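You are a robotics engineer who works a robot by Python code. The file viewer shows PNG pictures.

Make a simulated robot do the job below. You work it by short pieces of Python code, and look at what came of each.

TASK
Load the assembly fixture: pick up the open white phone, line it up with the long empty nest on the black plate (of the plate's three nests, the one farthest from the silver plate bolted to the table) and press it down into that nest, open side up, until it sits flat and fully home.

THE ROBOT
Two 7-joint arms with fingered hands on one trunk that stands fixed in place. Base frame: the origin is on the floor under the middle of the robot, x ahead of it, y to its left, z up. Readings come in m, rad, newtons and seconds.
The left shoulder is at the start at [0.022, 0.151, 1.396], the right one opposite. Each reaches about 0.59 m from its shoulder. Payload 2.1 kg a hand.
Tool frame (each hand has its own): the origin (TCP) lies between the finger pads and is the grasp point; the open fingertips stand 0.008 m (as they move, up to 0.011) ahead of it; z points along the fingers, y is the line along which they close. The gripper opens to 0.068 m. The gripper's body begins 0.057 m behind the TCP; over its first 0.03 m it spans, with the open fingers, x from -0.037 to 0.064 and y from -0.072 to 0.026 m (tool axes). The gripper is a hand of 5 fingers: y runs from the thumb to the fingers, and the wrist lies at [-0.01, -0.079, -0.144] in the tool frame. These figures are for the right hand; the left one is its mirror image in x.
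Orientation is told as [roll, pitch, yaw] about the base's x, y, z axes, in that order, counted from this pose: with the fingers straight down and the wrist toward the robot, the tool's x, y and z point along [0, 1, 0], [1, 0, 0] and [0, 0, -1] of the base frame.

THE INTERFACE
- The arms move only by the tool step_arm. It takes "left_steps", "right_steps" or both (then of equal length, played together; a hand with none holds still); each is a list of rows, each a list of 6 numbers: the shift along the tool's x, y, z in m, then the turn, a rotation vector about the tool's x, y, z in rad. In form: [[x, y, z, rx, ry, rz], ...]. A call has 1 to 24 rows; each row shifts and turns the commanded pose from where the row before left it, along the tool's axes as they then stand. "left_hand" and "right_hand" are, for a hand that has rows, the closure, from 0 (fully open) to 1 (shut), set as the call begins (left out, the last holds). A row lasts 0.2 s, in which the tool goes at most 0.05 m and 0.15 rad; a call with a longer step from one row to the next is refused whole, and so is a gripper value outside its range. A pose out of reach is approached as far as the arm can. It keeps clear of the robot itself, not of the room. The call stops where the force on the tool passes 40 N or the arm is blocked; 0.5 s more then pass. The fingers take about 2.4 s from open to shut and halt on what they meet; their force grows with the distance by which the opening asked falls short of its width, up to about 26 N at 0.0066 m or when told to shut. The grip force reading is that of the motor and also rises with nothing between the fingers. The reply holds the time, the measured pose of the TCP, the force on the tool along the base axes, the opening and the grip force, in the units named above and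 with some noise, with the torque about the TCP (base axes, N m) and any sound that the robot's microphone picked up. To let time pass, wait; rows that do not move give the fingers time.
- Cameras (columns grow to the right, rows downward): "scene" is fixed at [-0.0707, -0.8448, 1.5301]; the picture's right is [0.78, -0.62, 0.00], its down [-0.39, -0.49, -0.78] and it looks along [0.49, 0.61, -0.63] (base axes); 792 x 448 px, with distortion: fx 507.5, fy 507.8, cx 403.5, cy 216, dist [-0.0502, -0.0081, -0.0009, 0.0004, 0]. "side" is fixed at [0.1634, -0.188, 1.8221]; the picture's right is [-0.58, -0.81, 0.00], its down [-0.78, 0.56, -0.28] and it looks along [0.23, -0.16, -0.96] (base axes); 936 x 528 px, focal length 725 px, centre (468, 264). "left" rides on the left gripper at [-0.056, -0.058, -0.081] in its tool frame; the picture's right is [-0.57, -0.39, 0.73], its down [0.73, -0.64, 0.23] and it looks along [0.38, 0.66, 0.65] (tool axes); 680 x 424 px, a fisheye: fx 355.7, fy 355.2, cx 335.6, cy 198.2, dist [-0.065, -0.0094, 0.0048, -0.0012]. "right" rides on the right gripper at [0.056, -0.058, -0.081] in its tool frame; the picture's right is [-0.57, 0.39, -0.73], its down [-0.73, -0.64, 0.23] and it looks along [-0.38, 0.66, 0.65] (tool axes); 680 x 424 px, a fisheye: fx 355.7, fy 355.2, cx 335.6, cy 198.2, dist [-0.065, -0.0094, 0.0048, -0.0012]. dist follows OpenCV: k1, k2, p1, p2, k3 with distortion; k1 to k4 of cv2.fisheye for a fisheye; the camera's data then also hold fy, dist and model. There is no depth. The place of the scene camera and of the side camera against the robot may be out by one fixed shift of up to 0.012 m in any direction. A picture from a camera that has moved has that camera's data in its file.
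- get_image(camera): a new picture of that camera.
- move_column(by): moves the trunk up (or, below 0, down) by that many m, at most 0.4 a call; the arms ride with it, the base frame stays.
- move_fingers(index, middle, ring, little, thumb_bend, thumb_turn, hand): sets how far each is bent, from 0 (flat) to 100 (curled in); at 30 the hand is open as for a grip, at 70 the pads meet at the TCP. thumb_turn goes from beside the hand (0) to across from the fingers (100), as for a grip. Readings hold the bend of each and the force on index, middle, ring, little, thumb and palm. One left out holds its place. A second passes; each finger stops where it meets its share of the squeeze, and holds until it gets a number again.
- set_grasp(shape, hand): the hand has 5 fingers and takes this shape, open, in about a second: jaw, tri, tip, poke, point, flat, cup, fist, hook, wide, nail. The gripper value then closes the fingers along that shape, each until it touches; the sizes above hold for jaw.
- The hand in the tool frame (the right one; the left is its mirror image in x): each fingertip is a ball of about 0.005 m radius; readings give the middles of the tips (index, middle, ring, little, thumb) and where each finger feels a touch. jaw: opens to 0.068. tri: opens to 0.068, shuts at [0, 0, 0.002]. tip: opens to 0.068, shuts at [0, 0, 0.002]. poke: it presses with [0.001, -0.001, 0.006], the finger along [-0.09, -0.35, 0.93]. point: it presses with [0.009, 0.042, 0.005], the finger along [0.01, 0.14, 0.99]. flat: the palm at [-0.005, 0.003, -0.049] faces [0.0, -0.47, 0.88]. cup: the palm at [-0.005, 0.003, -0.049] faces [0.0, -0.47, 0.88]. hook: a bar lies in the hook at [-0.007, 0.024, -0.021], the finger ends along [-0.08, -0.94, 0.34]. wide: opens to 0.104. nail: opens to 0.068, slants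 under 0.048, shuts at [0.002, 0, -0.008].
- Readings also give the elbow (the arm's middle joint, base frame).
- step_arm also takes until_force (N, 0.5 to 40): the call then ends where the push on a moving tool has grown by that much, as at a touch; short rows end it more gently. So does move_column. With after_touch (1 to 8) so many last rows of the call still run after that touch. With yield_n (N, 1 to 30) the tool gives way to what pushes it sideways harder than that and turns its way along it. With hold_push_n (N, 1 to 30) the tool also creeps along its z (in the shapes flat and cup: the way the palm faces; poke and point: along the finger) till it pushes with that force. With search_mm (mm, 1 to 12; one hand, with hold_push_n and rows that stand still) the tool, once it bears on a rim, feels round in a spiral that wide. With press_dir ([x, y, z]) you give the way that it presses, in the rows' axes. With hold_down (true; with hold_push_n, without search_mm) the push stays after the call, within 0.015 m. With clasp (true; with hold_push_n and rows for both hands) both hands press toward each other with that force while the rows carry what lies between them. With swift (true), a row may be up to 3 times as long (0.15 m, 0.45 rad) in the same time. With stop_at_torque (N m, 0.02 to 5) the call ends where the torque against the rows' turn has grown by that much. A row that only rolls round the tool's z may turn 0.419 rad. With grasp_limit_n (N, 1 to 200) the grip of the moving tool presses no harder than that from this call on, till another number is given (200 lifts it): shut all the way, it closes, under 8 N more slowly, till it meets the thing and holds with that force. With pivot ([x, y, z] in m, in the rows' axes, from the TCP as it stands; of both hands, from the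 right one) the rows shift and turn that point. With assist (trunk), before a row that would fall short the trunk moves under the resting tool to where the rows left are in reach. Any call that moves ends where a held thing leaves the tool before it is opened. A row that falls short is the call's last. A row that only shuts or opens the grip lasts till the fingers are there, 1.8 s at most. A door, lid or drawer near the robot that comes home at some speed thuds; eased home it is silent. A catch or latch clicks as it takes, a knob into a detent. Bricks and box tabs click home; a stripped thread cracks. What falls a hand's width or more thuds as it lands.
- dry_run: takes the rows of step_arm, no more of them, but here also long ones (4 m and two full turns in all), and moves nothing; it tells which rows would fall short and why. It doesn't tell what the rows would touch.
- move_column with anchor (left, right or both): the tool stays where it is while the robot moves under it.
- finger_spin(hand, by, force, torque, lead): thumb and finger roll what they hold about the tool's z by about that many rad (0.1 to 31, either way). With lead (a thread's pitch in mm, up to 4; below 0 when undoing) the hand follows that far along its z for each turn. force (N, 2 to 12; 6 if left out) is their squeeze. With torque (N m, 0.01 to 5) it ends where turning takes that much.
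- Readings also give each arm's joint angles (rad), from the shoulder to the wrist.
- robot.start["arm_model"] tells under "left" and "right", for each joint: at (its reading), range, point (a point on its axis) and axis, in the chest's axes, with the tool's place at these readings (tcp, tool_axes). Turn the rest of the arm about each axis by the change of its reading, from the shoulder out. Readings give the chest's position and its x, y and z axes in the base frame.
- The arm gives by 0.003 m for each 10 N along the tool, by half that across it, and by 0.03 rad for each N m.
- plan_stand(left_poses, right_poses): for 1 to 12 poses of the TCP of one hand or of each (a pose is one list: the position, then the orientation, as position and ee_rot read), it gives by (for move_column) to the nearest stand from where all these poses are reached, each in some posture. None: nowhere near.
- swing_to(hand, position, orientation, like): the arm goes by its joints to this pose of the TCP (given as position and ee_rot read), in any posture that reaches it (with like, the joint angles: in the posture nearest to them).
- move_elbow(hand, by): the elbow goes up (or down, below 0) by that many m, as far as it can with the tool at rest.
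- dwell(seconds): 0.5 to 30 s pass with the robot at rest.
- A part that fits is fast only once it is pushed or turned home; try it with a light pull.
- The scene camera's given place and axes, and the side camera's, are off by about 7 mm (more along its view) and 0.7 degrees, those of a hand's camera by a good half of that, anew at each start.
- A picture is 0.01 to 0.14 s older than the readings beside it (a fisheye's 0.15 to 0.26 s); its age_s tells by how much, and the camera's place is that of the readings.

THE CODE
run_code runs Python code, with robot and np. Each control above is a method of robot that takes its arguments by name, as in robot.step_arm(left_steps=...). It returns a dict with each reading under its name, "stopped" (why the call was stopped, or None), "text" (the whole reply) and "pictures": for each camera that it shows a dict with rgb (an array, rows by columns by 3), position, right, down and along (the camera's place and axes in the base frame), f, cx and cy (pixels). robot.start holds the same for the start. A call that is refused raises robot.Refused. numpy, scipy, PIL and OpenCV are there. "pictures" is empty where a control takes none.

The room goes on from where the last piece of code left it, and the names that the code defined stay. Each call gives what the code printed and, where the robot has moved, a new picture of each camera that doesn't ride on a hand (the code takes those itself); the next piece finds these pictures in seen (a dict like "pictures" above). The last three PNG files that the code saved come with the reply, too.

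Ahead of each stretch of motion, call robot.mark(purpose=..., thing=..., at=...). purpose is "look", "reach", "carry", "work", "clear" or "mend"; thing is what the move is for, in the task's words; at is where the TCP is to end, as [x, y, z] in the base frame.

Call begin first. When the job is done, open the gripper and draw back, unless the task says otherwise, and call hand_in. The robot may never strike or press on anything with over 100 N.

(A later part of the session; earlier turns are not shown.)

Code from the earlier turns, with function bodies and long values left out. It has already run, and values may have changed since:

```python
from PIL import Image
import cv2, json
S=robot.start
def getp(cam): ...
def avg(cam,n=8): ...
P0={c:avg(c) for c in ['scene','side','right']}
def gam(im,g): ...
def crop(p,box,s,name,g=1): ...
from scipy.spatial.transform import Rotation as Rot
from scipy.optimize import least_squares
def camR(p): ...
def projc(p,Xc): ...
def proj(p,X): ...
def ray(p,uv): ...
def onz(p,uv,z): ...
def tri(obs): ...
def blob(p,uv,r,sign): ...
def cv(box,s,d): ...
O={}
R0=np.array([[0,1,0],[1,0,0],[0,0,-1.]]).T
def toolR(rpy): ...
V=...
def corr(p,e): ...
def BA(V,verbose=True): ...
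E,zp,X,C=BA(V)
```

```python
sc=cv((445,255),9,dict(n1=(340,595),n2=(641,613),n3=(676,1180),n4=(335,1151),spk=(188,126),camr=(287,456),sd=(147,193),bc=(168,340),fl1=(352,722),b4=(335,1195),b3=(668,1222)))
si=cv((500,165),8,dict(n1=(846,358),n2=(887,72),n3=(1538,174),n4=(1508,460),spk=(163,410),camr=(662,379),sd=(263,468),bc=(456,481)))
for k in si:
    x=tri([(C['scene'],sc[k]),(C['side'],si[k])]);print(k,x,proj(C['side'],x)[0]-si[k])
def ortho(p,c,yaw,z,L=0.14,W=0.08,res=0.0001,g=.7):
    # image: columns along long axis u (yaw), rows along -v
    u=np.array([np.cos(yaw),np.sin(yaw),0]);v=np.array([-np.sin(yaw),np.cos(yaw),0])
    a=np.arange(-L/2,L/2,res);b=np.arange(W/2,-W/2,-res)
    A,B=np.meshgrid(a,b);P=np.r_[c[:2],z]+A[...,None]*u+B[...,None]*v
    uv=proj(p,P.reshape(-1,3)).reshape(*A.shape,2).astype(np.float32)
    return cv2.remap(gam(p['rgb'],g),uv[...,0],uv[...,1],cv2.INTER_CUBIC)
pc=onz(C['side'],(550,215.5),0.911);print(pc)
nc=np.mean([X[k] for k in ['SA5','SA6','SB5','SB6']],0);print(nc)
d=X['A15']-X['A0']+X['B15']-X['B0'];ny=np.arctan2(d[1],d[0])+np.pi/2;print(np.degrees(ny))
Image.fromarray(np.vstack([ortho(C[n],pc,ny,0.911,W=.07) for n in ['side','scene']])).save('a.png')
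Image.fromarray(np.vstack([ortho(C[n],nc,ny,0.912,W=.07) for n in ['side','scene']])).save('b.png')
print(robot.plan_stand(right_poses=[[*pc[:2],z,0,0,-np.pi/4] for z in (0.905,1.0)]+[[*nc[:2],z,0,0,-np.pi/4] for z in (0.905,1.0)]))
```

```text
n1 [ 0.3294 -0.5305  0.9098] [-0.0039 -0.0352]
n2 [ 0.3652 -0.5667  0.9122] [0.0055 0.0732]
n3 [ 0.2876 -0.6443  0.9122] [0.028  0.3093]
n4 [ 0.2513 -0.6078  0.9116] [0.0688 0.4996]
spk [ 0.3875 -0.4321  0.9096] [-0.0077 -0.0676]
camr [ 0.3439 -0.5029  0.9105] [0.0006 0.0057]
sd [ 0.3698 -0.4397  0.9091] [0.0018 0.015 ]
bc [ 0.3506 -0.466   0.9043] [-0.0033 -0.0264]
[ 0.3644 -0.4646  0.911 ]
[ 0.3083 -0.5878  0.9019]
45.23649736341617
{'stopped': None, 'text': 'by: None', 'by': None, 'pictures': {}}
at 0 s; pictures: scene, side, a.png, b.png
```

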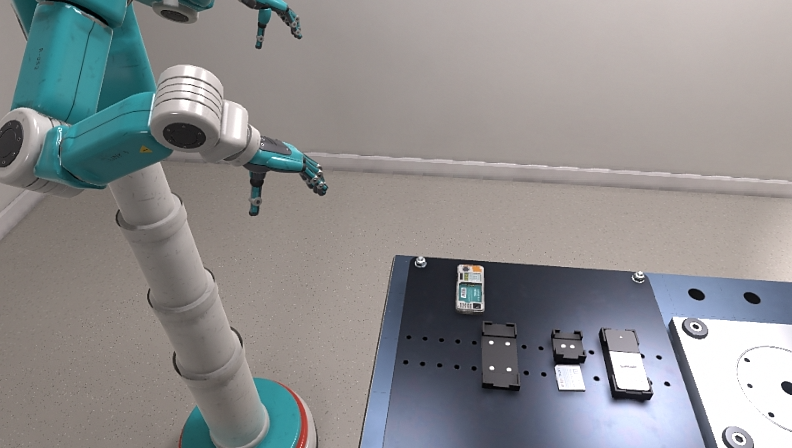

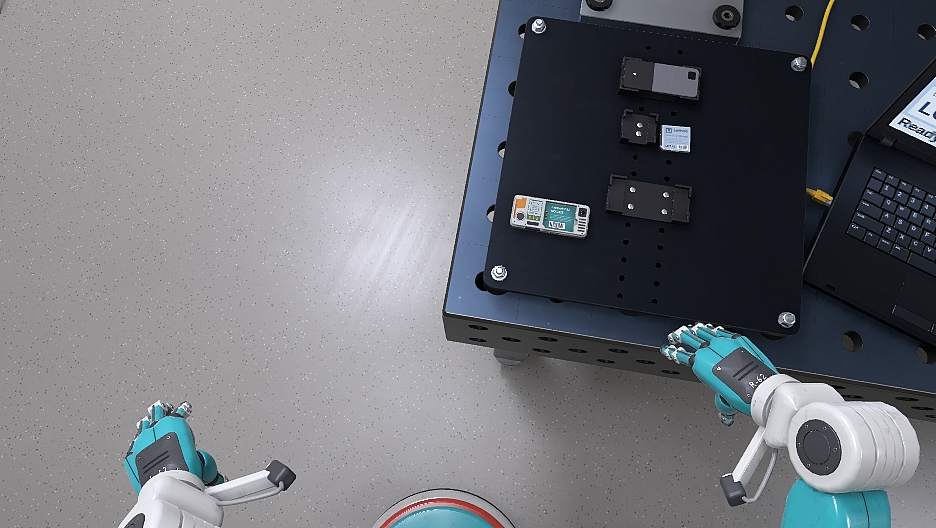

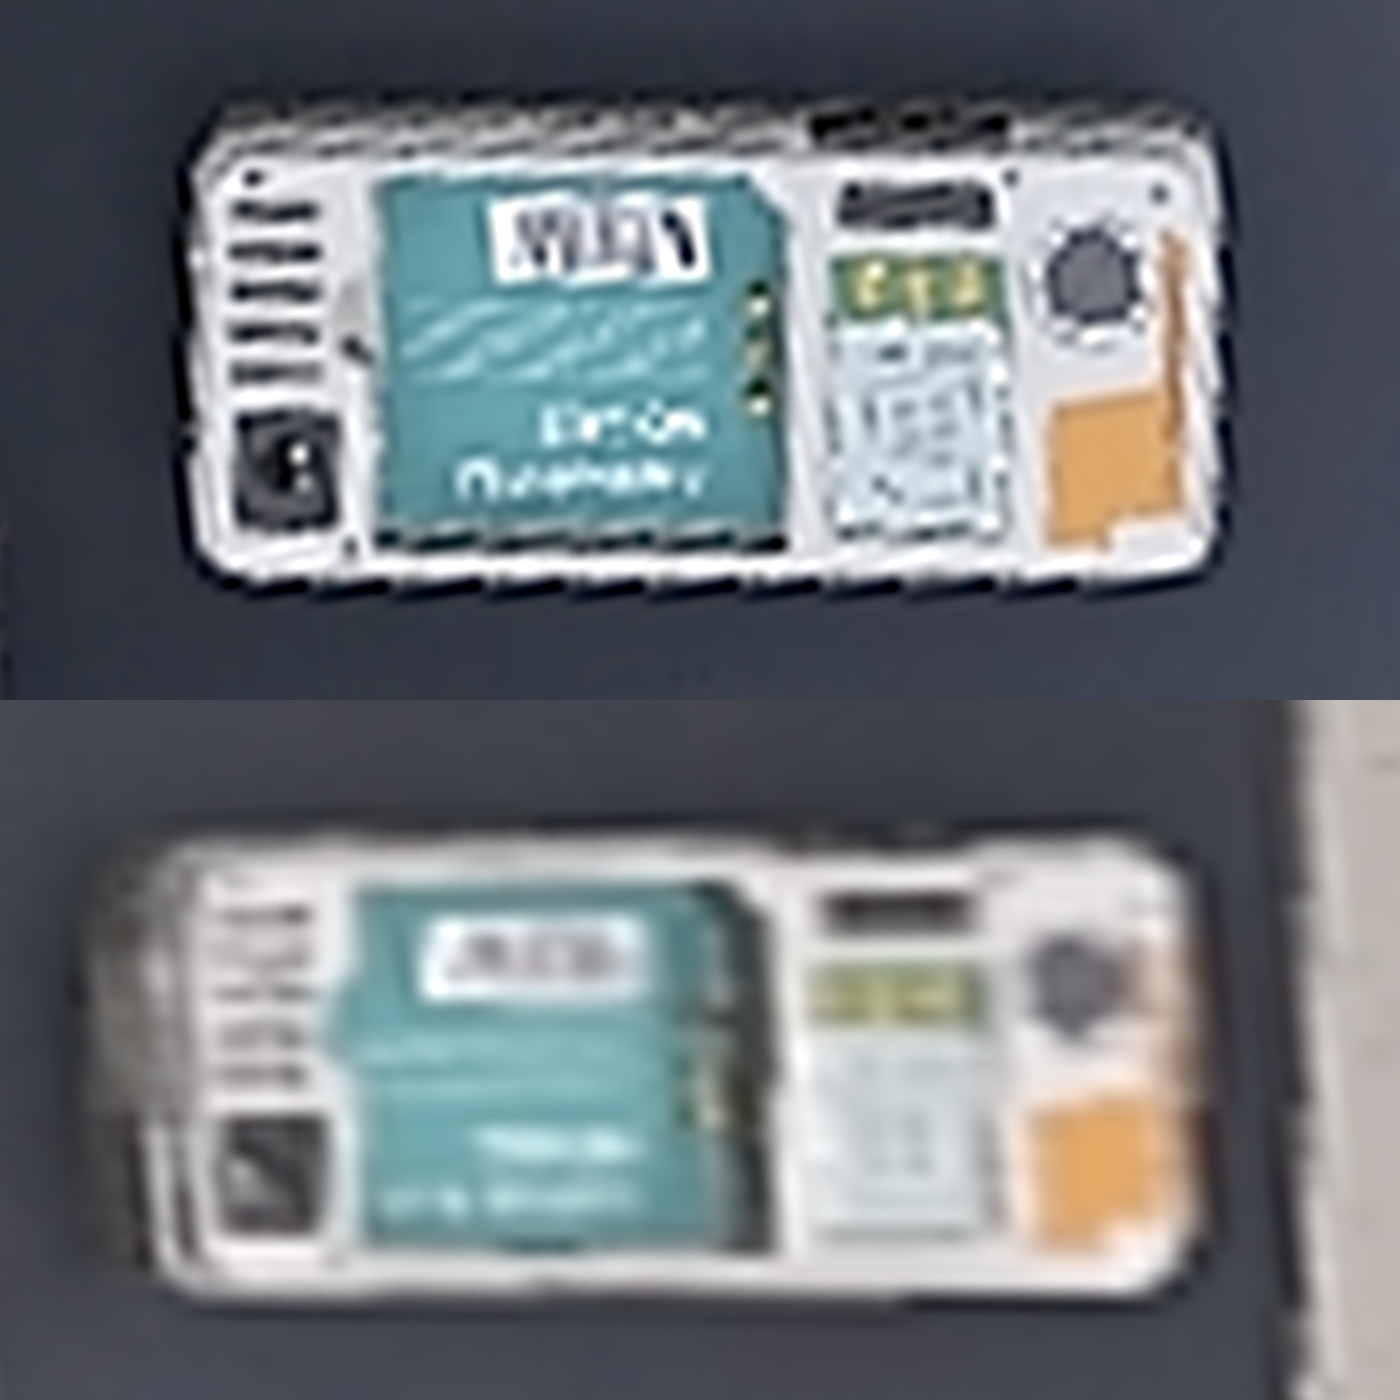

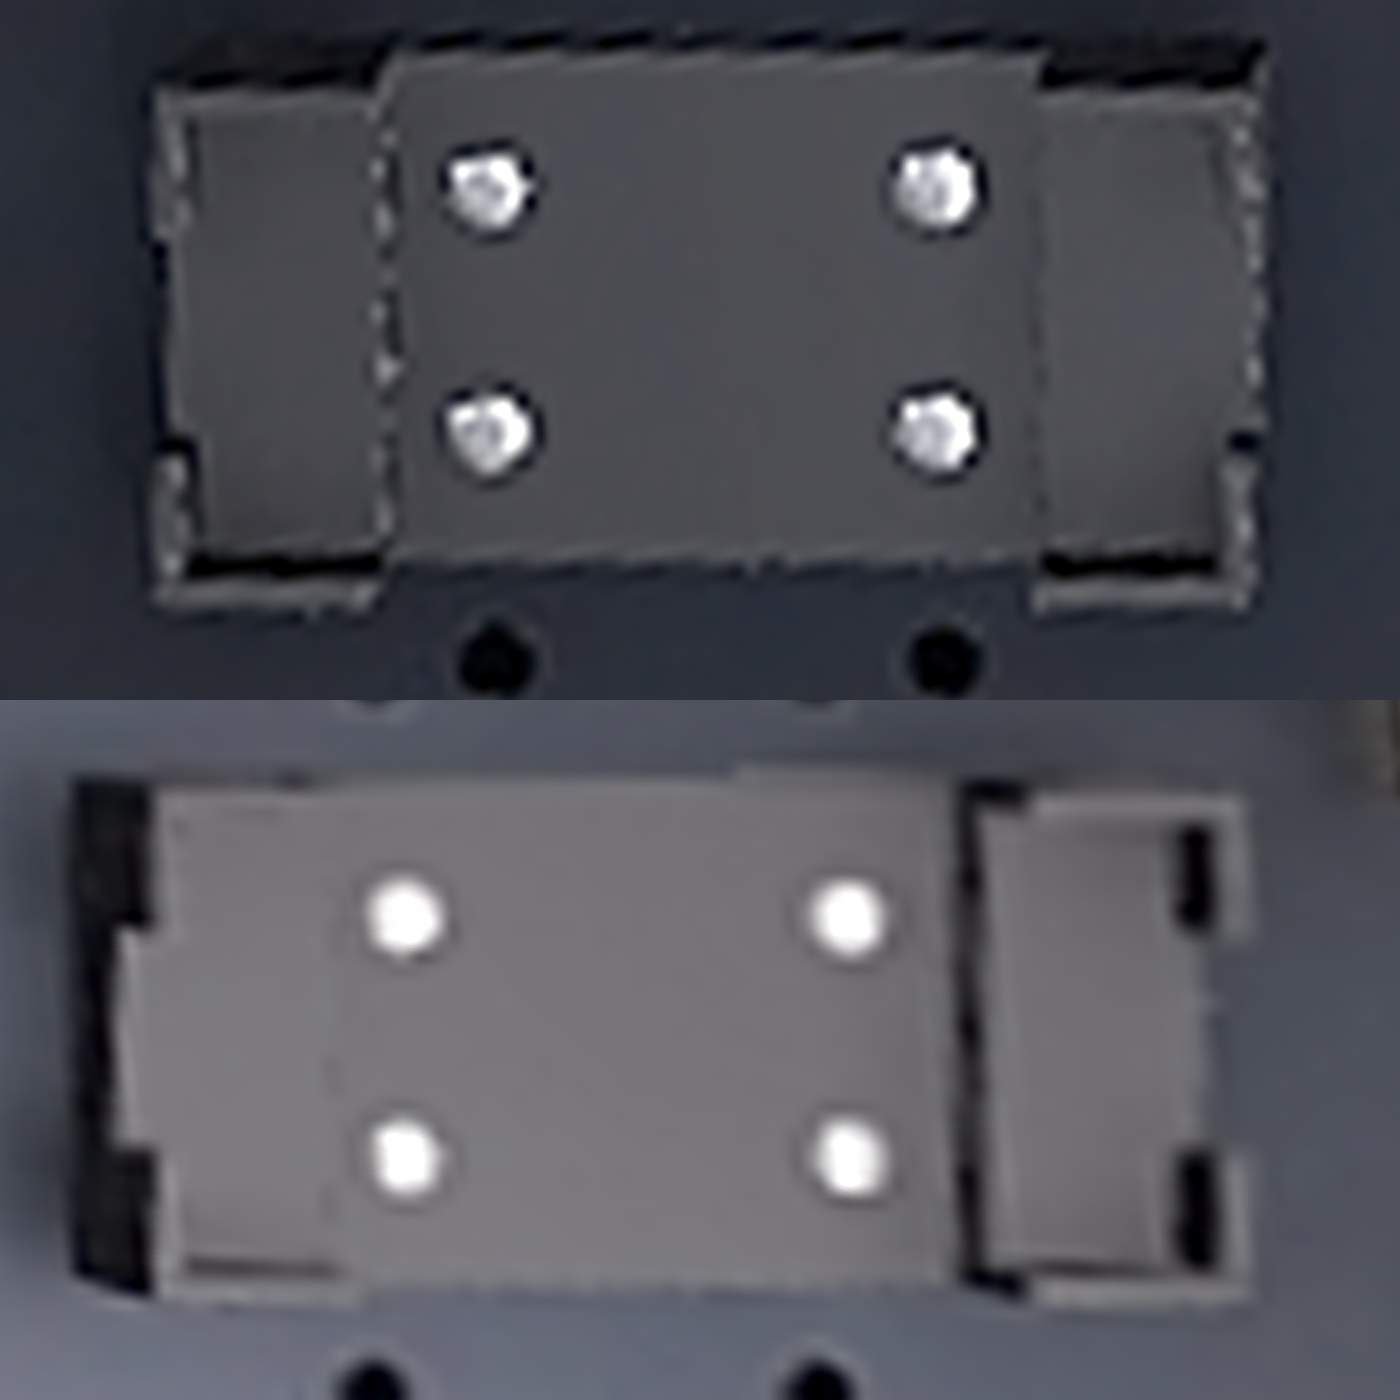

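```python
for nm,c in (('phone',pc),('nest',nc)):
    for pitch in (0,-.1,-.2,-.3,-.4,-.5):
        out=[]
        for z in (0.908,0.96):
            out.append(robot.plan_stand(right_poses=[[*c[:2],z,0,pitch,-np.pi/4]])['by'])
        R=toolR([0,pitch,-np.pi/4]); w=np.r_[c[:2],.908]+R@[-.01,-.079,-.144]
        print(nm,pitch,out,w,np.linalg.norm(w[:2]-[.022,-.151]),R[:,2])
```

```text
phone 0 [-0.4, -0.3] [ 0.3014 -0.4158  1.052 ] 0.3849928360667348 [ 0.  0. -1.]
phone -0.1 [-0.4, -0.3] [ 0.2916 -0.4059  1.0434] 0.3710167295216377 [ 0.0706 -0.0706 -0.995 ]
phone -0.2 [-0.4, -0.3] [ 0.2823 -0.3967  1.0334] 0.357969682946026 [ 0.1405 -0.1405 -0.9801]
phone -0.3 [-0.3, -0.3] [ 0.2738 -0.3882  1.0222] 0.3459820123817039 [ 0.209  -0.209  -0.9553]
phone -0.4 [-0.3, -0.3] [ 0.2662 -0.3806  1.0099] 0.3351734319473316 [ 0.2754 -0.2754 -0.9211]
phone -0.5 [-0.3, -0.3] [ 0.2595 -0.3738  0.9965] 0.32565185945086217 [ 0.339  -0.339  -0.8776]
nest 0 [None, None] [ 0.2454 -0.539   1.052 ] 0.4477154636667323 [ 0.  0. -1.]
nest -0.1 [None, None] [ 0.2355 -0.5291  1.0434] 0.43423043778617554 [ 0.0706 -0.0706 -0.995 ]
nest -0.2 [None, None] [ 0.2262 -0.5199  1.0334] 0.42167064994353626 [ 0.1405 -0.1405 -0.9801]
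nest -0.3 [-0.4, None] [ 0.2178 -0.5114  1.0222] 0.41015745040182217 [ 0.209  -0.209  -0.9553]
nest -0.4 [-0.4, -0.3] [ 0.2101 -0.5038  1.0099] 0.3998005458653354 [ 0.2754 -0.2754 -0.9211]
nest -0.5 [-0.4, -0.4] [ 0.2034 -0.497   0.9965] 0.3906971061562711 [ 0.339  -0.339  -0.8776]
at 0 s; pictures: scene, side
```

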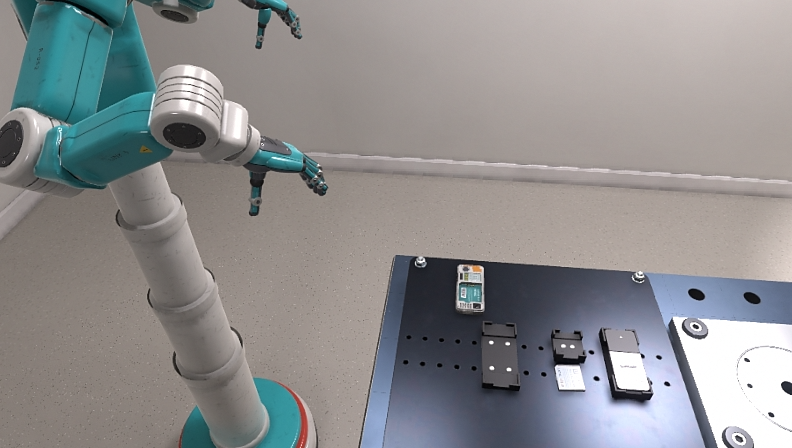

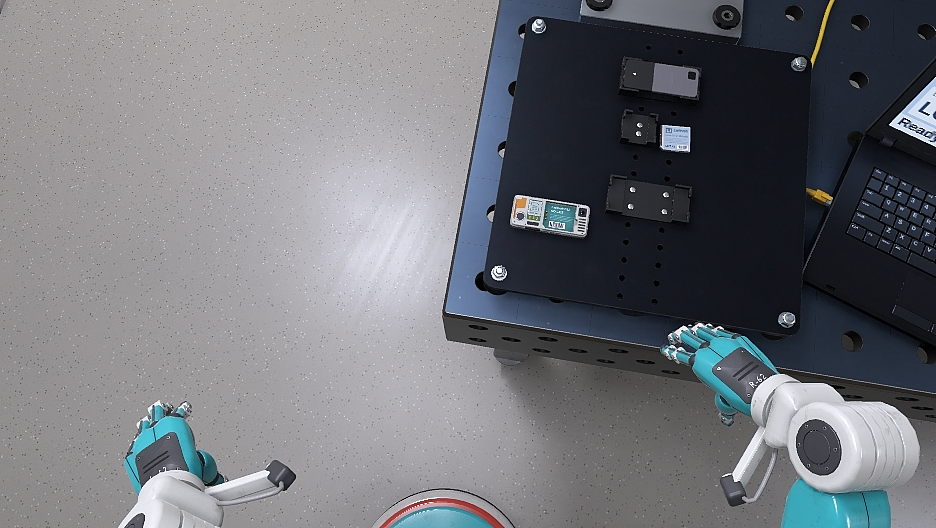

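```python
AM=S['arm_model']['right']
q0=np.array(AM['at']);PT=np.array(AM['point']);AX=np.array(AM['axis']);AX/=np.linalg.norm(AX,axis=1)[:,None];RG=np.array(AM['range'])
def fk(q):
    R=np.eye(3);t=np.zeros(3);pts=[]
    for i in range(7):
        pts.append(R@PT[i]+t)
        Ri=Rot.from_rotvec(AX[i]*(q[i]-q0[i])).as_matrix()
        t=t+R@(PT[i]-Ri@PT[i]);R=R@Ri
    return R@np.array(AM['tcp'])+t,R@np.array(AM['tool_axes']).T,np.array(pts)
for e in (0.035,0.1,0.2,0.3,0.4,0.5,0.6,0.7,0.8,0.9):
    q=q0.copy();q[3]=e;_,_,p=fk(q);print(e,np.linalg.norm(p[5]-p[1]))
t,R,p=fk(q0);print('wrist in tool',R.T@(p[5]-t))
def rows_to(p0,Ra,p1,Rb,n):
    rv=Rot.from_matrix(Ra.T@Rb).as_rotvec()/n;rows=[];R=Ra.copy()
    for i in range(n):
        rows.append([*(R.T@(np.array(p1)-p0)/n),*rv]);R=R@Rot.from_rotvec(rv).as_matrix()
    return np.array(rows).tolist()
p0=np.array(S['right_position']);Ra=toolR(S['right_ee_rot'])
for pitch in (0,-.1,-.15,-.2,-.25,-.3):
    Rb=toolR([0,pitch,-np.pi/4]);w=Rb@[-.01,-.079,-.144]
    r=robot.dry_run(right_steps=rows_to(p0,Ra,[*nc[:2],1.396-w[2]],Rb,8));print(pitch,np.linalg.norm(nc[:2]+w[:2]-[.022,-.151]),r['text'])
```

```text
0.035 0.42083257154619386
0.1 0.42202013204064187
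0.2 0.4229778908761571
0.3 0.4228800845066444
0.4 0.42172695855055514
0.5 0.41952140890245404
0.6 0.41626897487527303
0.7 0.4119778261052151
0.8 0.4066587432947148
0.9 0.4003250929097377
wrist in tool [-0.0099 -0.0792 -0.1438]
0 0.4477154636667323 right hand would fall short: row 8 (row 8: the arm is stretched; short by 0.03 m and 0.087 rad; no clear posture reaches the last pose from here; it does with the tool turned by [-0.367, -0.367, 0.0] rad about the base axes; with assist the robot looks for a place from which the rows are in reach)
right fingertips at the last pose, as now bent (base frame): [[0.337, -0.612, 1.251], [0.33, -0.62, 1.25], [0.322, -0.628, 1.253], [0.313, -0.634, 1.265], [0.279, -0.56, 1.252]]
-0.1 0.43423043778617554 right hand would fall short: row 8 (row 8: the arm is stretched; short by 0.012 m and 0.035 rad; no clear posture reaches the last pose from here; it does with the tool turned by [-0.367, -0.367, 0.0] rad about the base axes; with assist the robot looks for a place from which the rows are in reach)
right fingertips at the last pose, as now bent (base frame): [[0.337, -0.612, 1.264], [0.33, -0.62, 1.263], [0.322, -0.628, 1.266], [0.312, -0.633, 1.277], [0.279, -0.56, 1.257]]
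-0.15 0.427827043981637 right hand would fall short: row 8 (row 8: the arm is stretched; short by 0.006 m and 0.017 rad; no clear posture reaches the last pose from here; it does with the tool turned by [-0.367, -0.367, 0.0] rad about the base axes; with assist the robot looks for a place from which the rows are in reach)
right fingertips at the last pose, as now bent (base frame): [[0.336, -0.612, 1.27], [0.329, -0.62, 1.269], [0.321, -0.628, 1.272], [0.312, -0.632, 1.284], [0.28, -0.561, 1.259]]
-0.2 0.42167064994353626 every row is in reach
right fingertips at the last pose, as now bent (base frame): [[0.336, -0.611, 1.277], [0.329, -0.62, 1.276], [0.321, -0.627, 1.279], [0.311, -0.631, 1.291], [0.28, -0.561, 1.263]]
-0.25 0.4157760853799606 every row is in reach
right fingertips at the last pose, as now bent (base frame): [[0.336, -0.611, 1.284], [0.329, -0.62, 1.284], [0.321, -0.627, 1.287], [0.31, -0.631, 1.298], [0.28, -0.561, 1.266]]
-0.3 0.41015745040182217 every row is in reach
right fingertips at the last pose, as now bent (base frame): [[0.336, -0.611, 1.292], [0.329, -0.62, 1.291], [0.32, -0.627, 1.294], [0.309, -0.63, 1.305], [0.281, -0.562, 1.27]]
at 0 s; pictures: scene, side
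```

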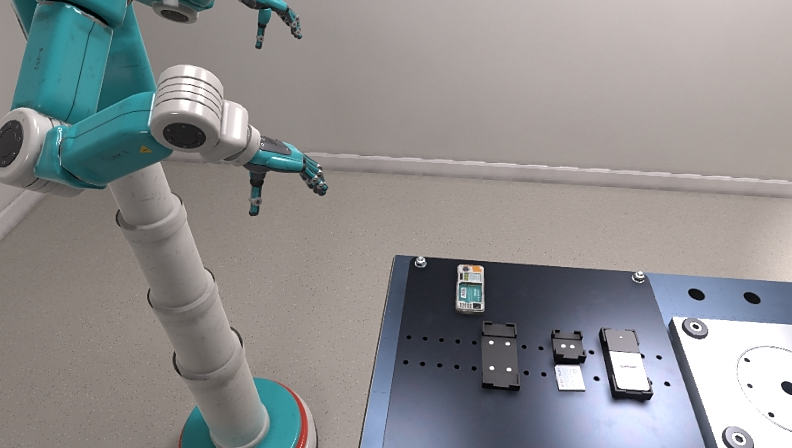

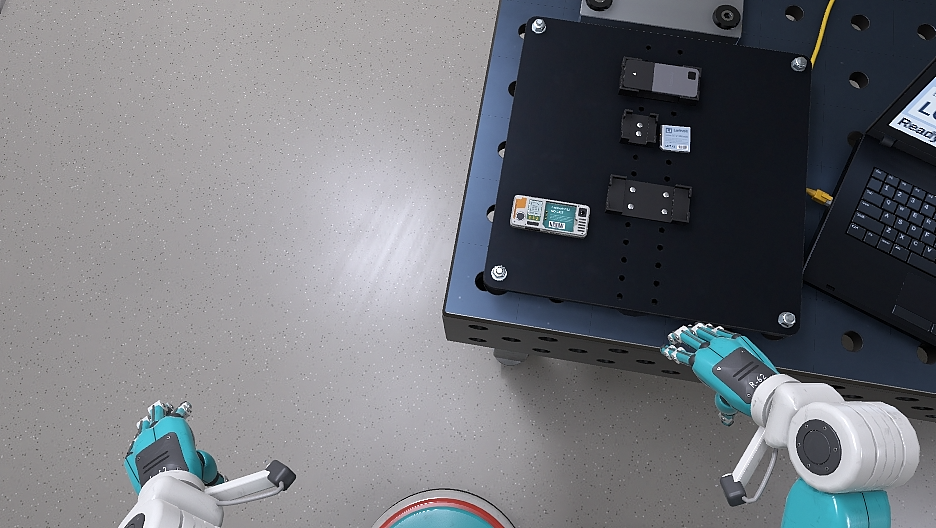

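```python
r=robot.get_image(camera='right');print(r.keys());print(r['text'][:600])
print('table corner',onz(C['side'],(444,313),0.88))
from scipy.spatial.transform import Slerp
def path_rows(p0,Ra,poses):
    rows=[];p=np.array(p0,float);R=Ra
    for p1,R1 in poses:
        rows.append([*(R.T@(p1-p)),*Rot.from_matrix(R.T@R1).as_rotvec()]);p=p1;R=R1
    return np.array(rows).tolist()
def eased(p0,Ra,p1,Rb,n):
    t=np.arange(1,n+1)/n;s=0.35*t+0.65*(3*t**2-2*t**3)
    rv=Rot.from_matrix(Ra.T@Rb).as_rotvec()
    return [(np.array(p0)+(np.array(p1)-p0)*k,Ra@Rot.from_rotvec(rv*k).as_matrix()) for k in s]
def pose(r): return np.array(r['right_position']),toolR(r['right_ee_rot'])
def show(r):
    print('\n'.join(l for l in r['text'].split('\n') if not l.startswith('left_')));print('stopped',r['stopped'])
p0,Ra=pose(S)
p1=np.array([0.358,-0.458,1.175]);Rb=toolR([-.25,-.15,-np.pi/4])
rows=path_rows(p0,Ra,eased(p0,Ra,p1,Rb,9))
d=robot.dry_run(right_steps=rows);print(d['text'])
if 'every row' in d['text']:
    robot.mark(purpose='reach',thing='open white phone',at=[0.364,-0.464,0.912])
    r=robot.step_arm(right_steps=rows);show(r)
    P1={c:avg(c) for c in ['scene','side','right']};r1=r
    crop(P1['right'],(0,0,680,424),2,'c.png',.8)
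```

```text
dict_keys(['stopped', 'text', 'taken', 'pictures'])
taken
table corner [ 0.3427 -0.2776  0.88  ]
every row is in reach
right fingertips at the last pose, as now bent (base frame): [[0.386, -0.483, 1.179], [0.379, -0.491, 1.181], [0.371, -0.497, 1.186], [0.363, -0.499, 1.2], [0.329, -0.431, 1.169]]
time: 3.1
right_position: [0.357, -0.4575, 1.1772]
right_ee_rot: [-0.248, -0.152, -0.782]
right_force: [0.2, -0.2, -0.1]
right_torque: [0.01, 0.0, -0.02]
right_width: 0.0678
right_grasp_force: 0.0
right_shape: jaw
right_bend: [30.0, 30.0, 30.0, 30.0, 30.0, 97.0]
right_finger forces: [0.1, 0.0, 0.0, 0.1, 0.0, 0.0]
right_fingertips: [[0.0037, 0.0379, 0.0017], [-0.0071, 0.039, 0.0028], [-0.0179, 0.0385, 0.0], [-0.0276, 0.037, -0.0129], [-0.0002, -0.0386, 0.0014]]
right_joint angles: [0.45, 0.749, 0.105, 1.319, 0.058, -1.281, 0.454]
right_elbow: [0.1127, -0.3046, 1.2641]
right joints allow a turn about the tool's z of: [1.047, -1.222]
trunk travel left (down, up): [-0.635, 0.269]
chest position: [0.0066, -0.0029, 1.3965]
chest axes: [[0.9999, 0.0001, -0.0133], [0.0, 1.0, 0.0019], [0.0133, -0.0019, 0.9999]]
stopped None
at 3 s; pictures: scene, side, c.png
```

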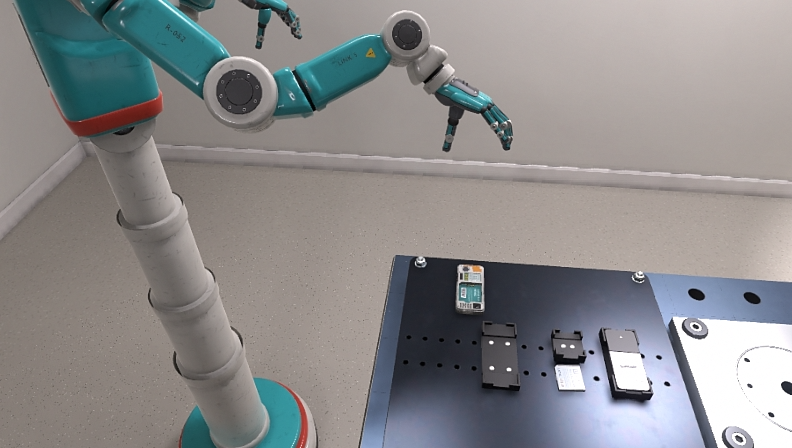

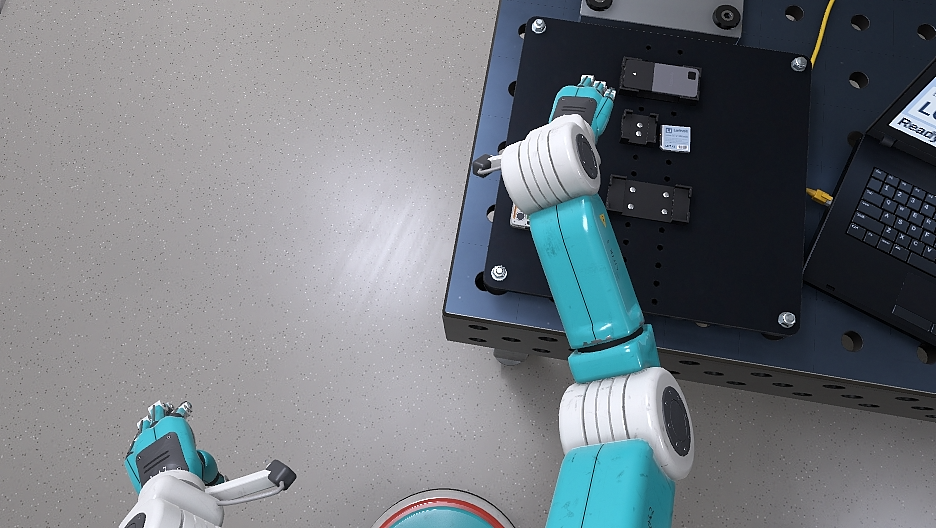

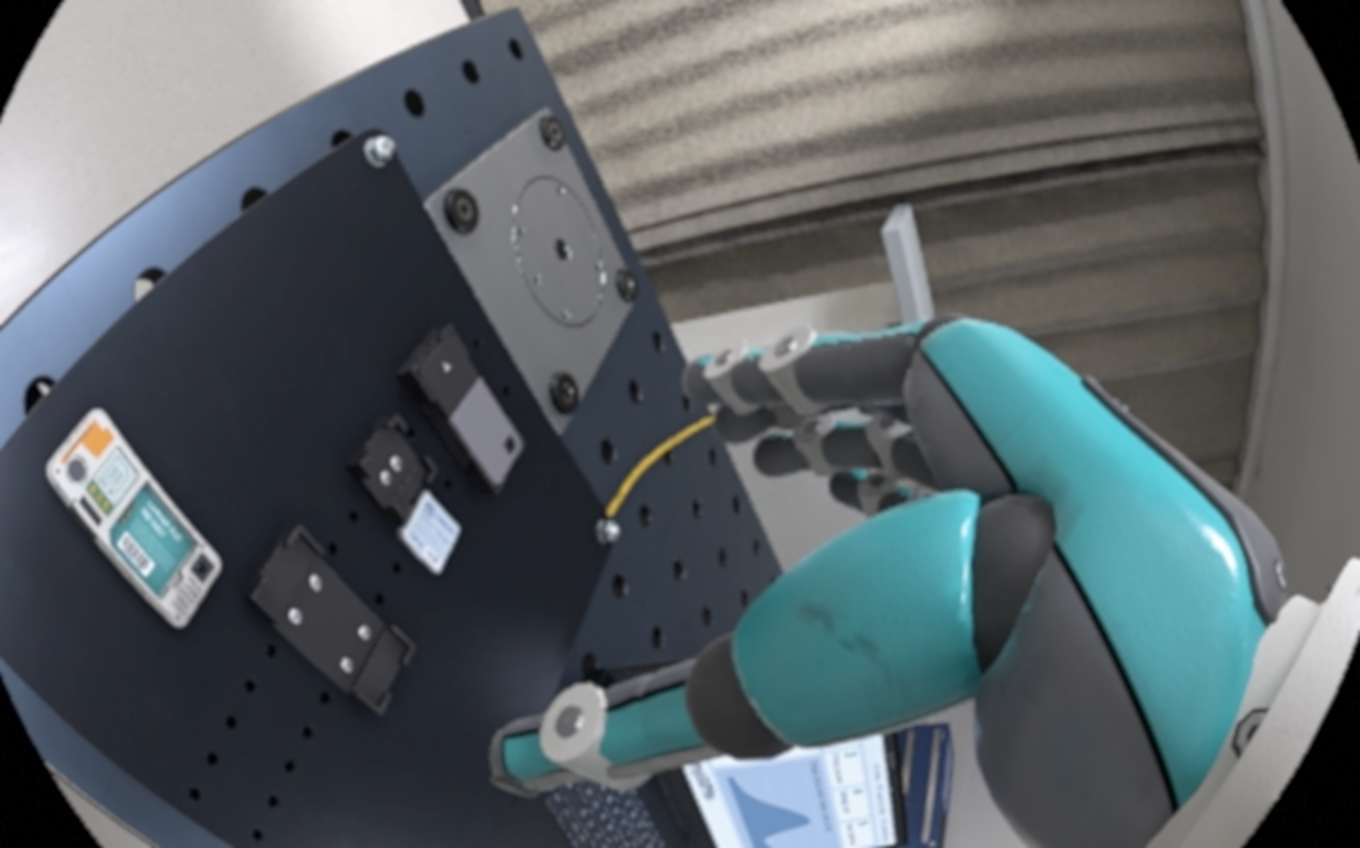

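```python
o=cv((0,0),2,dict(A0=(194,794),A1=(212,759),A2=(231,722),A3=(250,686),A4=(271,651),SA5=(295,616),SA6=(315,582),A8=(353,517),B1=(257,835),B2=(273,801),B3=(289,767),B4=(307,733),SB5=(346,664),SB6=(364,632),B8=(397,568),S1=(385,477),S2=(395,464)))
q=corr(P1['right'],E['right'])
for k in X: print(k,(proj(q,X[k])[0]+.5)*2,end='; ')
ps=[getp('right') for i in range(6)];print(np.std([p['position'] for p in ps],0),np.std([p['along'] for p in ps],0))
robot.mark(purpose='reach',thing='open white phone',at=[0.364,-0.464,0.912])
r=robot.move_column(by=-0.17);show(r);r2=r
P2={c:avg(c) for c in ['scene','side','right']}
crop(P2['right'],(0,0,680,424),2,'c.png',.8)
```

```text
A0 [192.3213 793.7201]; A1 [209.4926 758.3605]; A2 [228.5639 721.6653]; A3 [247.974  685.7117]; A4 [268.3784 649.2114]; SA5 [291.3543 614.2184]; SA6 [312.4865 580.5343]; A7 [330.4912 547.3619]; A8 [351.1937 515.8853]; A11 [409.4419 431.4248]; A15 [476.0581 341.1337]; B0 [255.185  834.5171]; B1 [271.1365 800.8099]; B2 [287.1899 766.254 ]; B3 [304.8382 731.8072]; B4 [322.4984 697.2584]; SB5 [343.8839 663.3566]; SB6 [361.8666 630.4192]; B7 [377.3445 597.947 ]; B8 [395.0443 566.9037]; B11 [446.2419 481.7566]; B15 [505.5232 388.9601]; S1 [382.8197 475.0929]; S2 [393.2827 460.1771]; [0. 0. 0.] [0. 0. 0.]
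time: 5.8
right_position: [0.357, -0.4569, 1.0065]
right_ee_rot: [-0.248, -0.152, -0.782]
right_force: [-0.6, -0.4, -0.2]
right_torque: [-0.03, 0.03, 0.04]
right_width: 0.0678
right_grasp_force: 0.1
right_shape: jaw
right_bend: [30.0, 30.0, 30.0, 30.0, 30.0, 97.0]
right_finger forces: [0.0, 0.1, 0.0, 0.0, 0.1, 0.0]
right_fingertips: [[0.0037, 0.0379, 0.0017], [-0.0071, 0.039, 0.0028], [-0.0179, 0.0385, 0.0], [-0.0276, 0.037, -0.0129], [-0.0002, -0.0386, 0.0014]]
right_joint angles: [0.464, 0.648, 0.26, 1.37, -0.035, -1.299, 0.332]
right_elbow: [0.1184, -0.2895, 1.0804]
trunk travel left (down, up): [-0.465, 0.439]
chest position: [0.0124, -0.0011, 1.2267]
chest axes: [[0.999, 0.0001, -0.0452], [0.0, 1.0, 0.0019], [0.0452, -0.0019, 0.999]]
stopped None
at 6 s; pictures: scene, side, c.png
```

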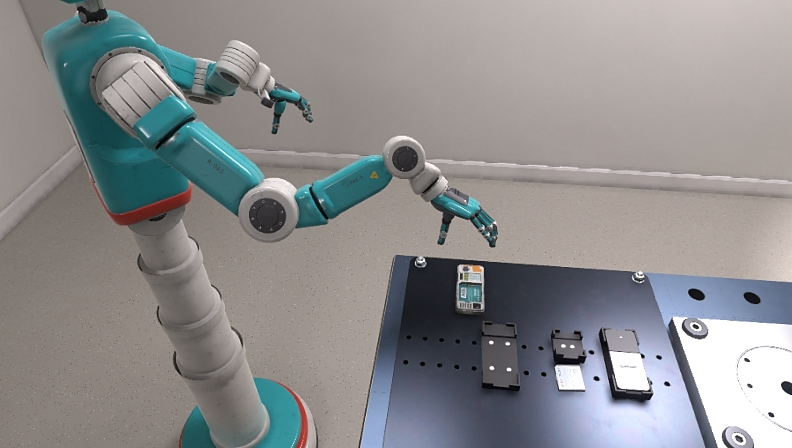

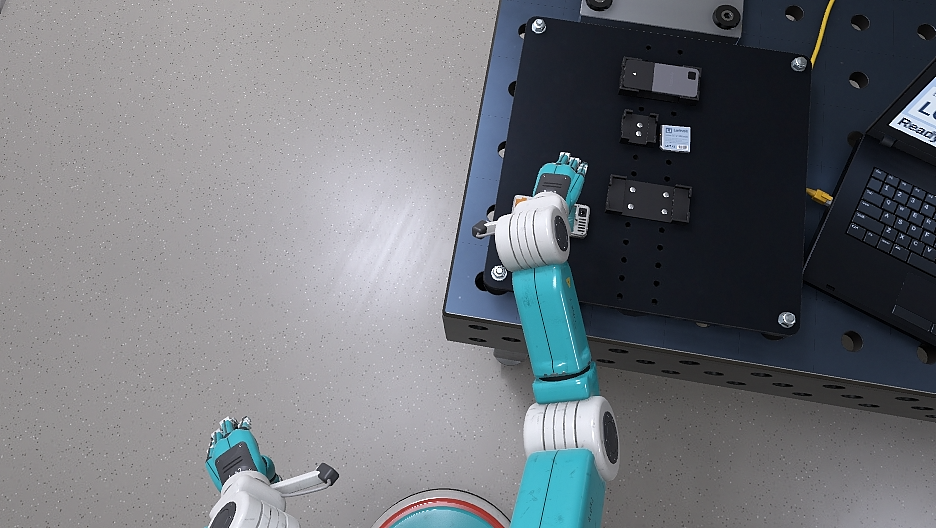

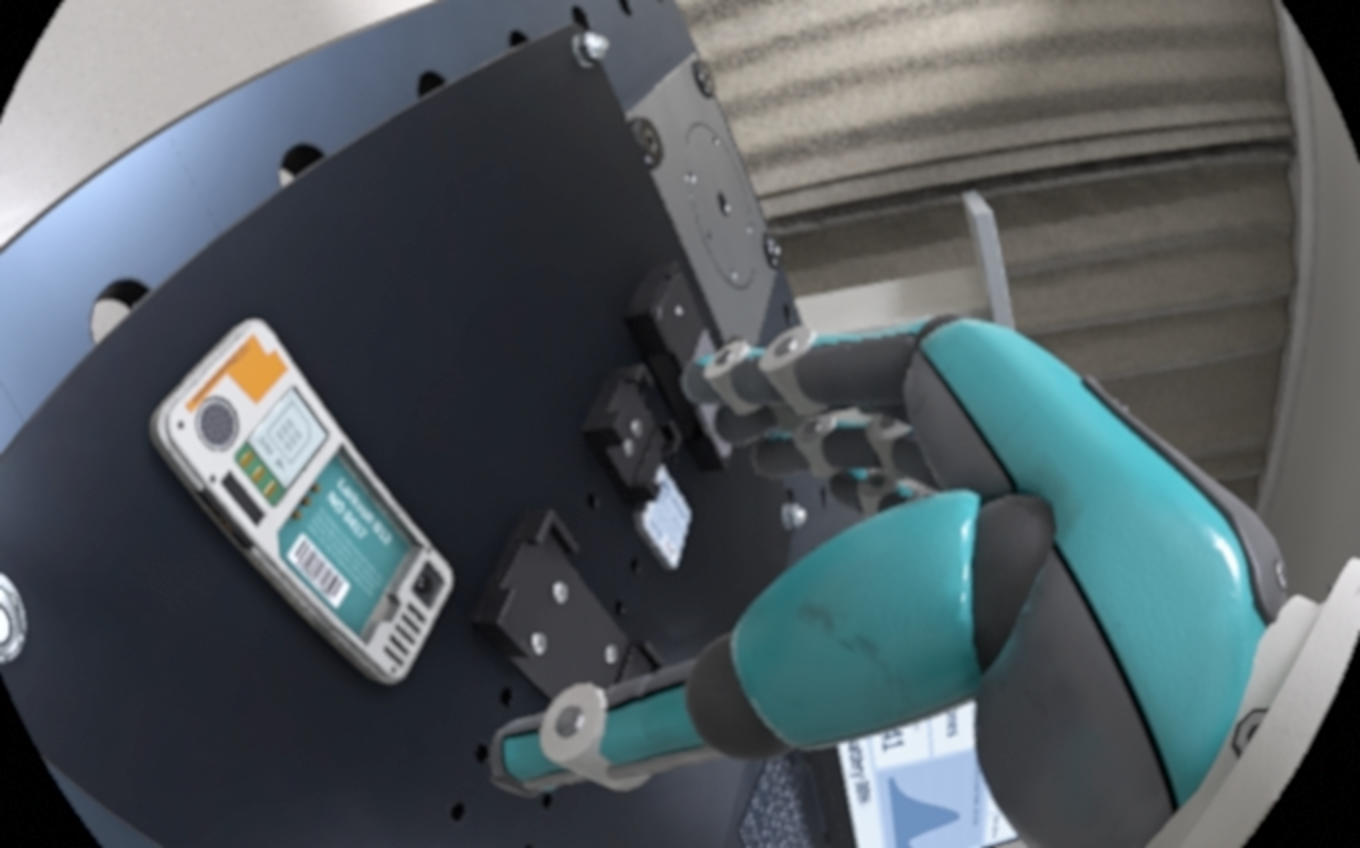

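```python
V['r1']=dict(p=P1['right'],cam='right',obs={k:blob(P1['right'],v,4.8,1 if k[0]=='S' else -1) for k,v in o.items() if k not in('S1','S2')})
o=cv((0,0),2,dict(A2=(458,811),A4=(506,695),SA5=(538,643),SA6=(560,592),A8=(594,500),SB6=(611,654),B8=(636,565)))
V['r2']=dict(p=P2['right'],cam='right',obs={k:blob(P2['right'],v,6.5,1 if k[0]=='S' else -1) for k,v in o.items()})
V['scene']['obs'].update({k:sc[k] for k in ['spk','sd','bc']});V['side']['obs'].update({k:si[k] for k in ['spk','sd','bc']})
V['r1']['obs'].update(cv((0,0),2,dict(spk=(78,470),sd=(90,511),bc=(135.5,556))))
V['r2']['obs'].update(cv((0,0),2,dict(spk=(216,423),sd=(244,498),bc=(319.5,572))))
E,zp,X,C=BA(V)
for k in X: print(k,X[k])
print(np.linalg.norm(X['A15']-X['A0'])/15,np.linalg.norm(X['A0']-X['B0']))
nc=np.mean([X[k] for k in ['SA5','SA6','SB5','SB6']],0);print(nc)
d=X['A15']-X['A0']+X['B15']-X['B0'];ny=np.arctan2(d[1],d[0])+np.pi/2;print(np.degrees(ny))
rpy=[-.1,-.1,-np.pi/4];w=toolR(rpy)@[-.01,-.079,-.144];g=np.array([.53,-.848])
for zw in (1.396,1.227,1.127,1.05,1.027,0.927,0.827):
    lo,hi=0.36,0.52
    for i in range(6):
        m=(lo+hi)/2;b=robot.plan_stand(right_poses=[[*(np.array([.022,-.151])+g*m-w[:2]),zw-w[2],*rpy]])['by']
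        if b is None: hi=m
        else: lo=m;bb=b
    print(zw,lo,bb)
```

```text
E {'scene': array([-0.0076,  0.0001, -0.0088, -0.0085,  0.0022,  0.0019]), 'side': array([ 0.0066,  0.0113, -0.0041,  0.0048, -0.0125, -0.0035]), 'right': array([-0.0013, -0.0042, -0.0031,  0.0027,  0.0028,  0.0115])} z 0.8935726819085686 sd 0.0034434059426390923 pt sd [0.0017 0.0018 0.0035]
scene rms 0.17133612326345676 {} None
side rms 0.20514875963509938 {} None
r0 rms 0.26698385445923484 {} [-0.0001  0.0001  0.     -0.0006  0.0001  0.0007]
r1 rms 5.91373061964052 {'B1': array([  7.3, -15.7]), 'B2': array([  7.5, -16.1]), 'B3': array([  8.1, -15.8]), 'B4': array([  8.1, -16.1]), 'spk': array([-1.1, -0. ])} [-0.0002 -0.0002 -0.      0.0015 -0.0005 -0.0007]
r2 rms 0.1905653166168997 {} [ 0.0003  0.0001 -0.     -0.0006  0.0005  0.0003]
A0 [ 0.2287 -0.4736  0.8936]
A1 [ 0.2462 -0.4912  0.8936]
A2 [ 0.2644 -0.5094  0.8936]
A3 [ 0.282  -0.5268  0.8936]
A4 [ 0.3001 -0.5448  0.8936]
SA5 [ 0.3178 -0.5619  0.8979]
SA6 [ 0.3355 -0.5796  0.8978]
A7 [ 0.3533 -0.5978  0.8936]
A8 [ 0.3715 -0.6159  0.8936]
A11 [ 0.4247 -0.6695  0.8936]
A15 [ 0.4961 -0.741   0.8936]
B0 [ 0.196  -0.5057  0.8936]
B1 [ 0.2133 -0.523   0.8936]
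B2 [ 0.2312 -0.5404  0.8936]
B3 [ 0.2488 -0.5584  0.8936]
B4 [ 0.2667 -0.5761  0.8936]
SB5 [ 0.2857 -0.5942  0.8975]
SB6 [ 0.3029 -0.6116  0.8978]
B7 [ 0.3206 -0.6303  0.8936]
B8 [ 0.3392 -0.6481  0.8935]
B11 [ 0.3922 -0.7018  0.8936]
B15 [ 0.4635 -0.7734  0.8936]
S1 [ 0.3951 -0.6375  0.9015]
S2 [ 0.4044 -0.6469  0.9017]
spk [ 0.3908 -0.4304  0.9053]
sd [ 0.3729 -0.4379  0.9056]
bc [ 0.3534 -0.4642  0.9004]
0.025210787629341477 0.04578875875020155
[ 0.3105 -0.5869  0.8978]
44.994348624242946
1.396 0.4025 0.2
1.227 0.40750000000000003 0.0
1.127 0.41000000000000003 -0.1
1.05 0.41500000000000004 -0.2
1.027 0.41750000000000004 -0.2
0.927 0.42250000000000004 -0.3
0.827 0.43000000000000005 -0.4
at 6 s; pictures: scene, side
```

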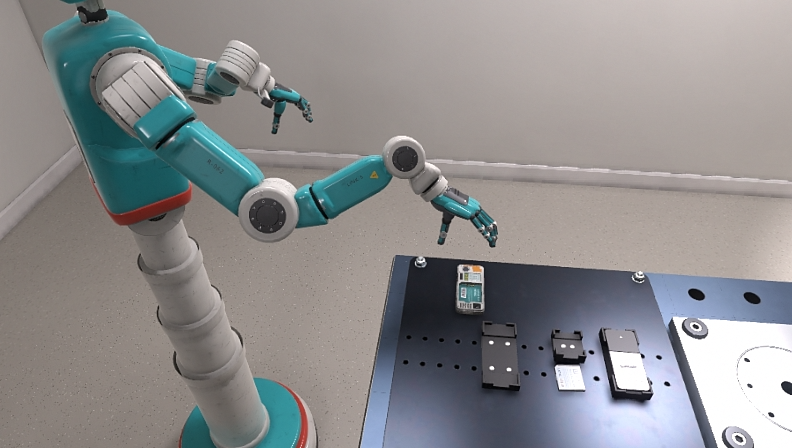

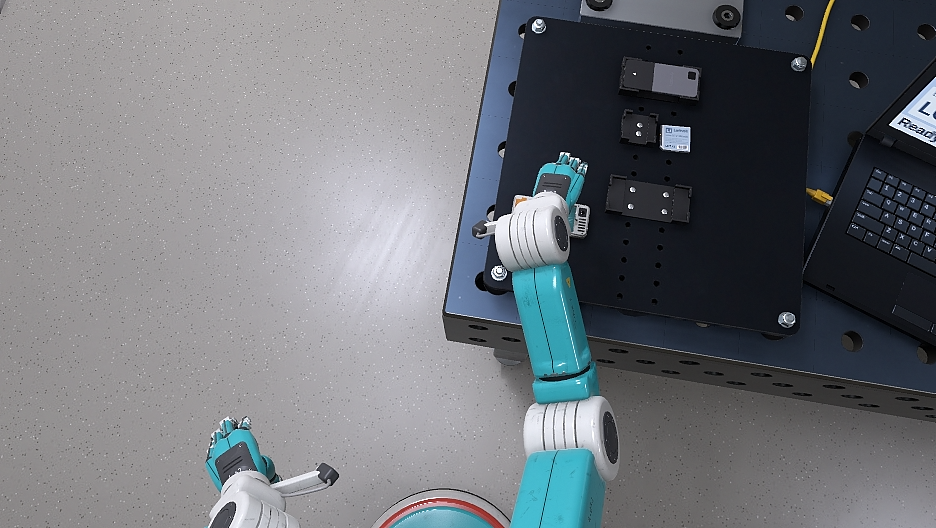

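```python
ob=V['r1']['obs'];old={k:ob.pop(k) for k in ['B1','B2','B3','B4']}
for i in range(4): ob[f'B{i}']=old[f'B{i+1}']
robot.mark(purpose='reach',thing='open white phone',at=[0.366,-0.463,0.908])
r=robot.move_column(by=-0.195,anchor='right');show(r);r3=r
print(r['left_position'])
P3={c:avg(c) for c in ['scene','side','right']}
V['r3']=dict(p=P3['right'],cam='right',obs={k:blob(P3['right'],v+proj(corr(P3['right'],E['right']),X[k])[0]-proj(corr(P2['right'],E['right']),X[k])[0],6.5,1 if k[0]=='S' else -1) for k,v in V['r2']['obs'].items() if k[0] in 'ABS'})
E,zp,X,C=BA(V)
print(np.linalg.norm(X['A15']-X['A0'])/15,np.linalg.norm(X['A0']-X['B0']),X['spk'],X['sd'],X['bc'])
nc=np.mean([X[k] for k in ['SA5','SA6','SB5','SB6']],0);print(nc)
d=X['A15']-X['A0']+X['B15']-X['B0'];ny=np.arctan2(d[1],d[0])+np.pi/2;print(np.degrees(ny))
zt=(X['spk'][2]+X['sd'][2])/2
pc=onz(C['side'],(550,215.5),zt);print(pc)
Image.fromarray(np.vstack([ortho(C[n],pc,ny,zt,W=.07) for n in ['r1','r2']])).save('a.png')
```

```text
time: 9.1
right_position: [0.3567, -0.4582, 1.007]
right_ee_rot: [-0.25, -0.15, -0.785]
right_force: [-0.2, -0.3, -0.5]
right_torque: [-0.01, 0.0, 0.04]
right_width: 0.0678
right_grasp_force: 0.1
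right_shape: jaw
right_bend: [30.0, 30.0, 30.0, 30.0, 30.0, 97.0]
right_finger forces: [0.0, 0.1, 0.0, 0.1, 0.0, 0.1]
right_fingertips: [[0.0037, 0.0379, 0.0017], [-0.0071, 0.039, 0.0028], [-0.0179, 0.0385, 0.0], [-0.0276, 0.037, -0.0129], [-0.0002, -0.0386, 0.0014]]
right_joint angles: [1.161, 0.862, 0.082, 1.445, 0.052, -1.854, 0.073]
right_elbow: [0.1798, -0.3208, 0.9798]
trunk travel left (down, up): [-0.27, 0.634]
chest position: [0.0309, -0.001, 1.0324]
chest axes: [[0.9917, 0.0003, -0.1283], [0.0, 1.0, 0.002], [0.1283, -0.002, 0.9917]]
stopped None
[0.2992, -0.0231, 0.845]
E {'scene': array([-0.0039,  0.0043, -0.0078, -0.005 , -0.0021,  0.002 ]), 'side': array([ 0.0042,  0.0051, -0.0008, -0.0017, -0.0069, -0.0051]), 'right': array([ 0.0003, -0.0033, -0.0021, -0.0004,  0.0019,  0.0102])} z 0.8950758512224549 sd 0.003289864278303145 pt sd [0.0016 0.0016 0.0034]
scene rms 0.12416669757529321 {} None
side rms 0.11172874556530768 {} None
r0 rms 0.1842508644044739 {} [-0.0001  0.0001  0.0001 -0.0003 -0.0002  0.0002]
r1 rms 0.2386521098974144 {'spk': array([-1.,  0.])} [-0.0001 -0.0003  0.      0.0008 -0.0002  0.    ]
r2 rms 0.15715455750426727 {} [ 0.0005  0.0003 -0.     -0.0005  0.0011 -0.0001]
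r3 rms 0.1504168720562616 {} [-0.0003 -0.0001 -0.0001  0.0001 -0.0006  0.0002]
0.025048512416355802 0.045677142653245906 [ 0.3889 -0.4321  0.9066] [ 0.3711 -0.4396  0.907 ] [ 0.3515 -0.4658  0.9018]
[ 0.3085 -0.5881  0.8994]
45.0381708460708
[ 0.3659 -0.4649  0.9068]
at 9 s; pictures: scene, side, a.png
```

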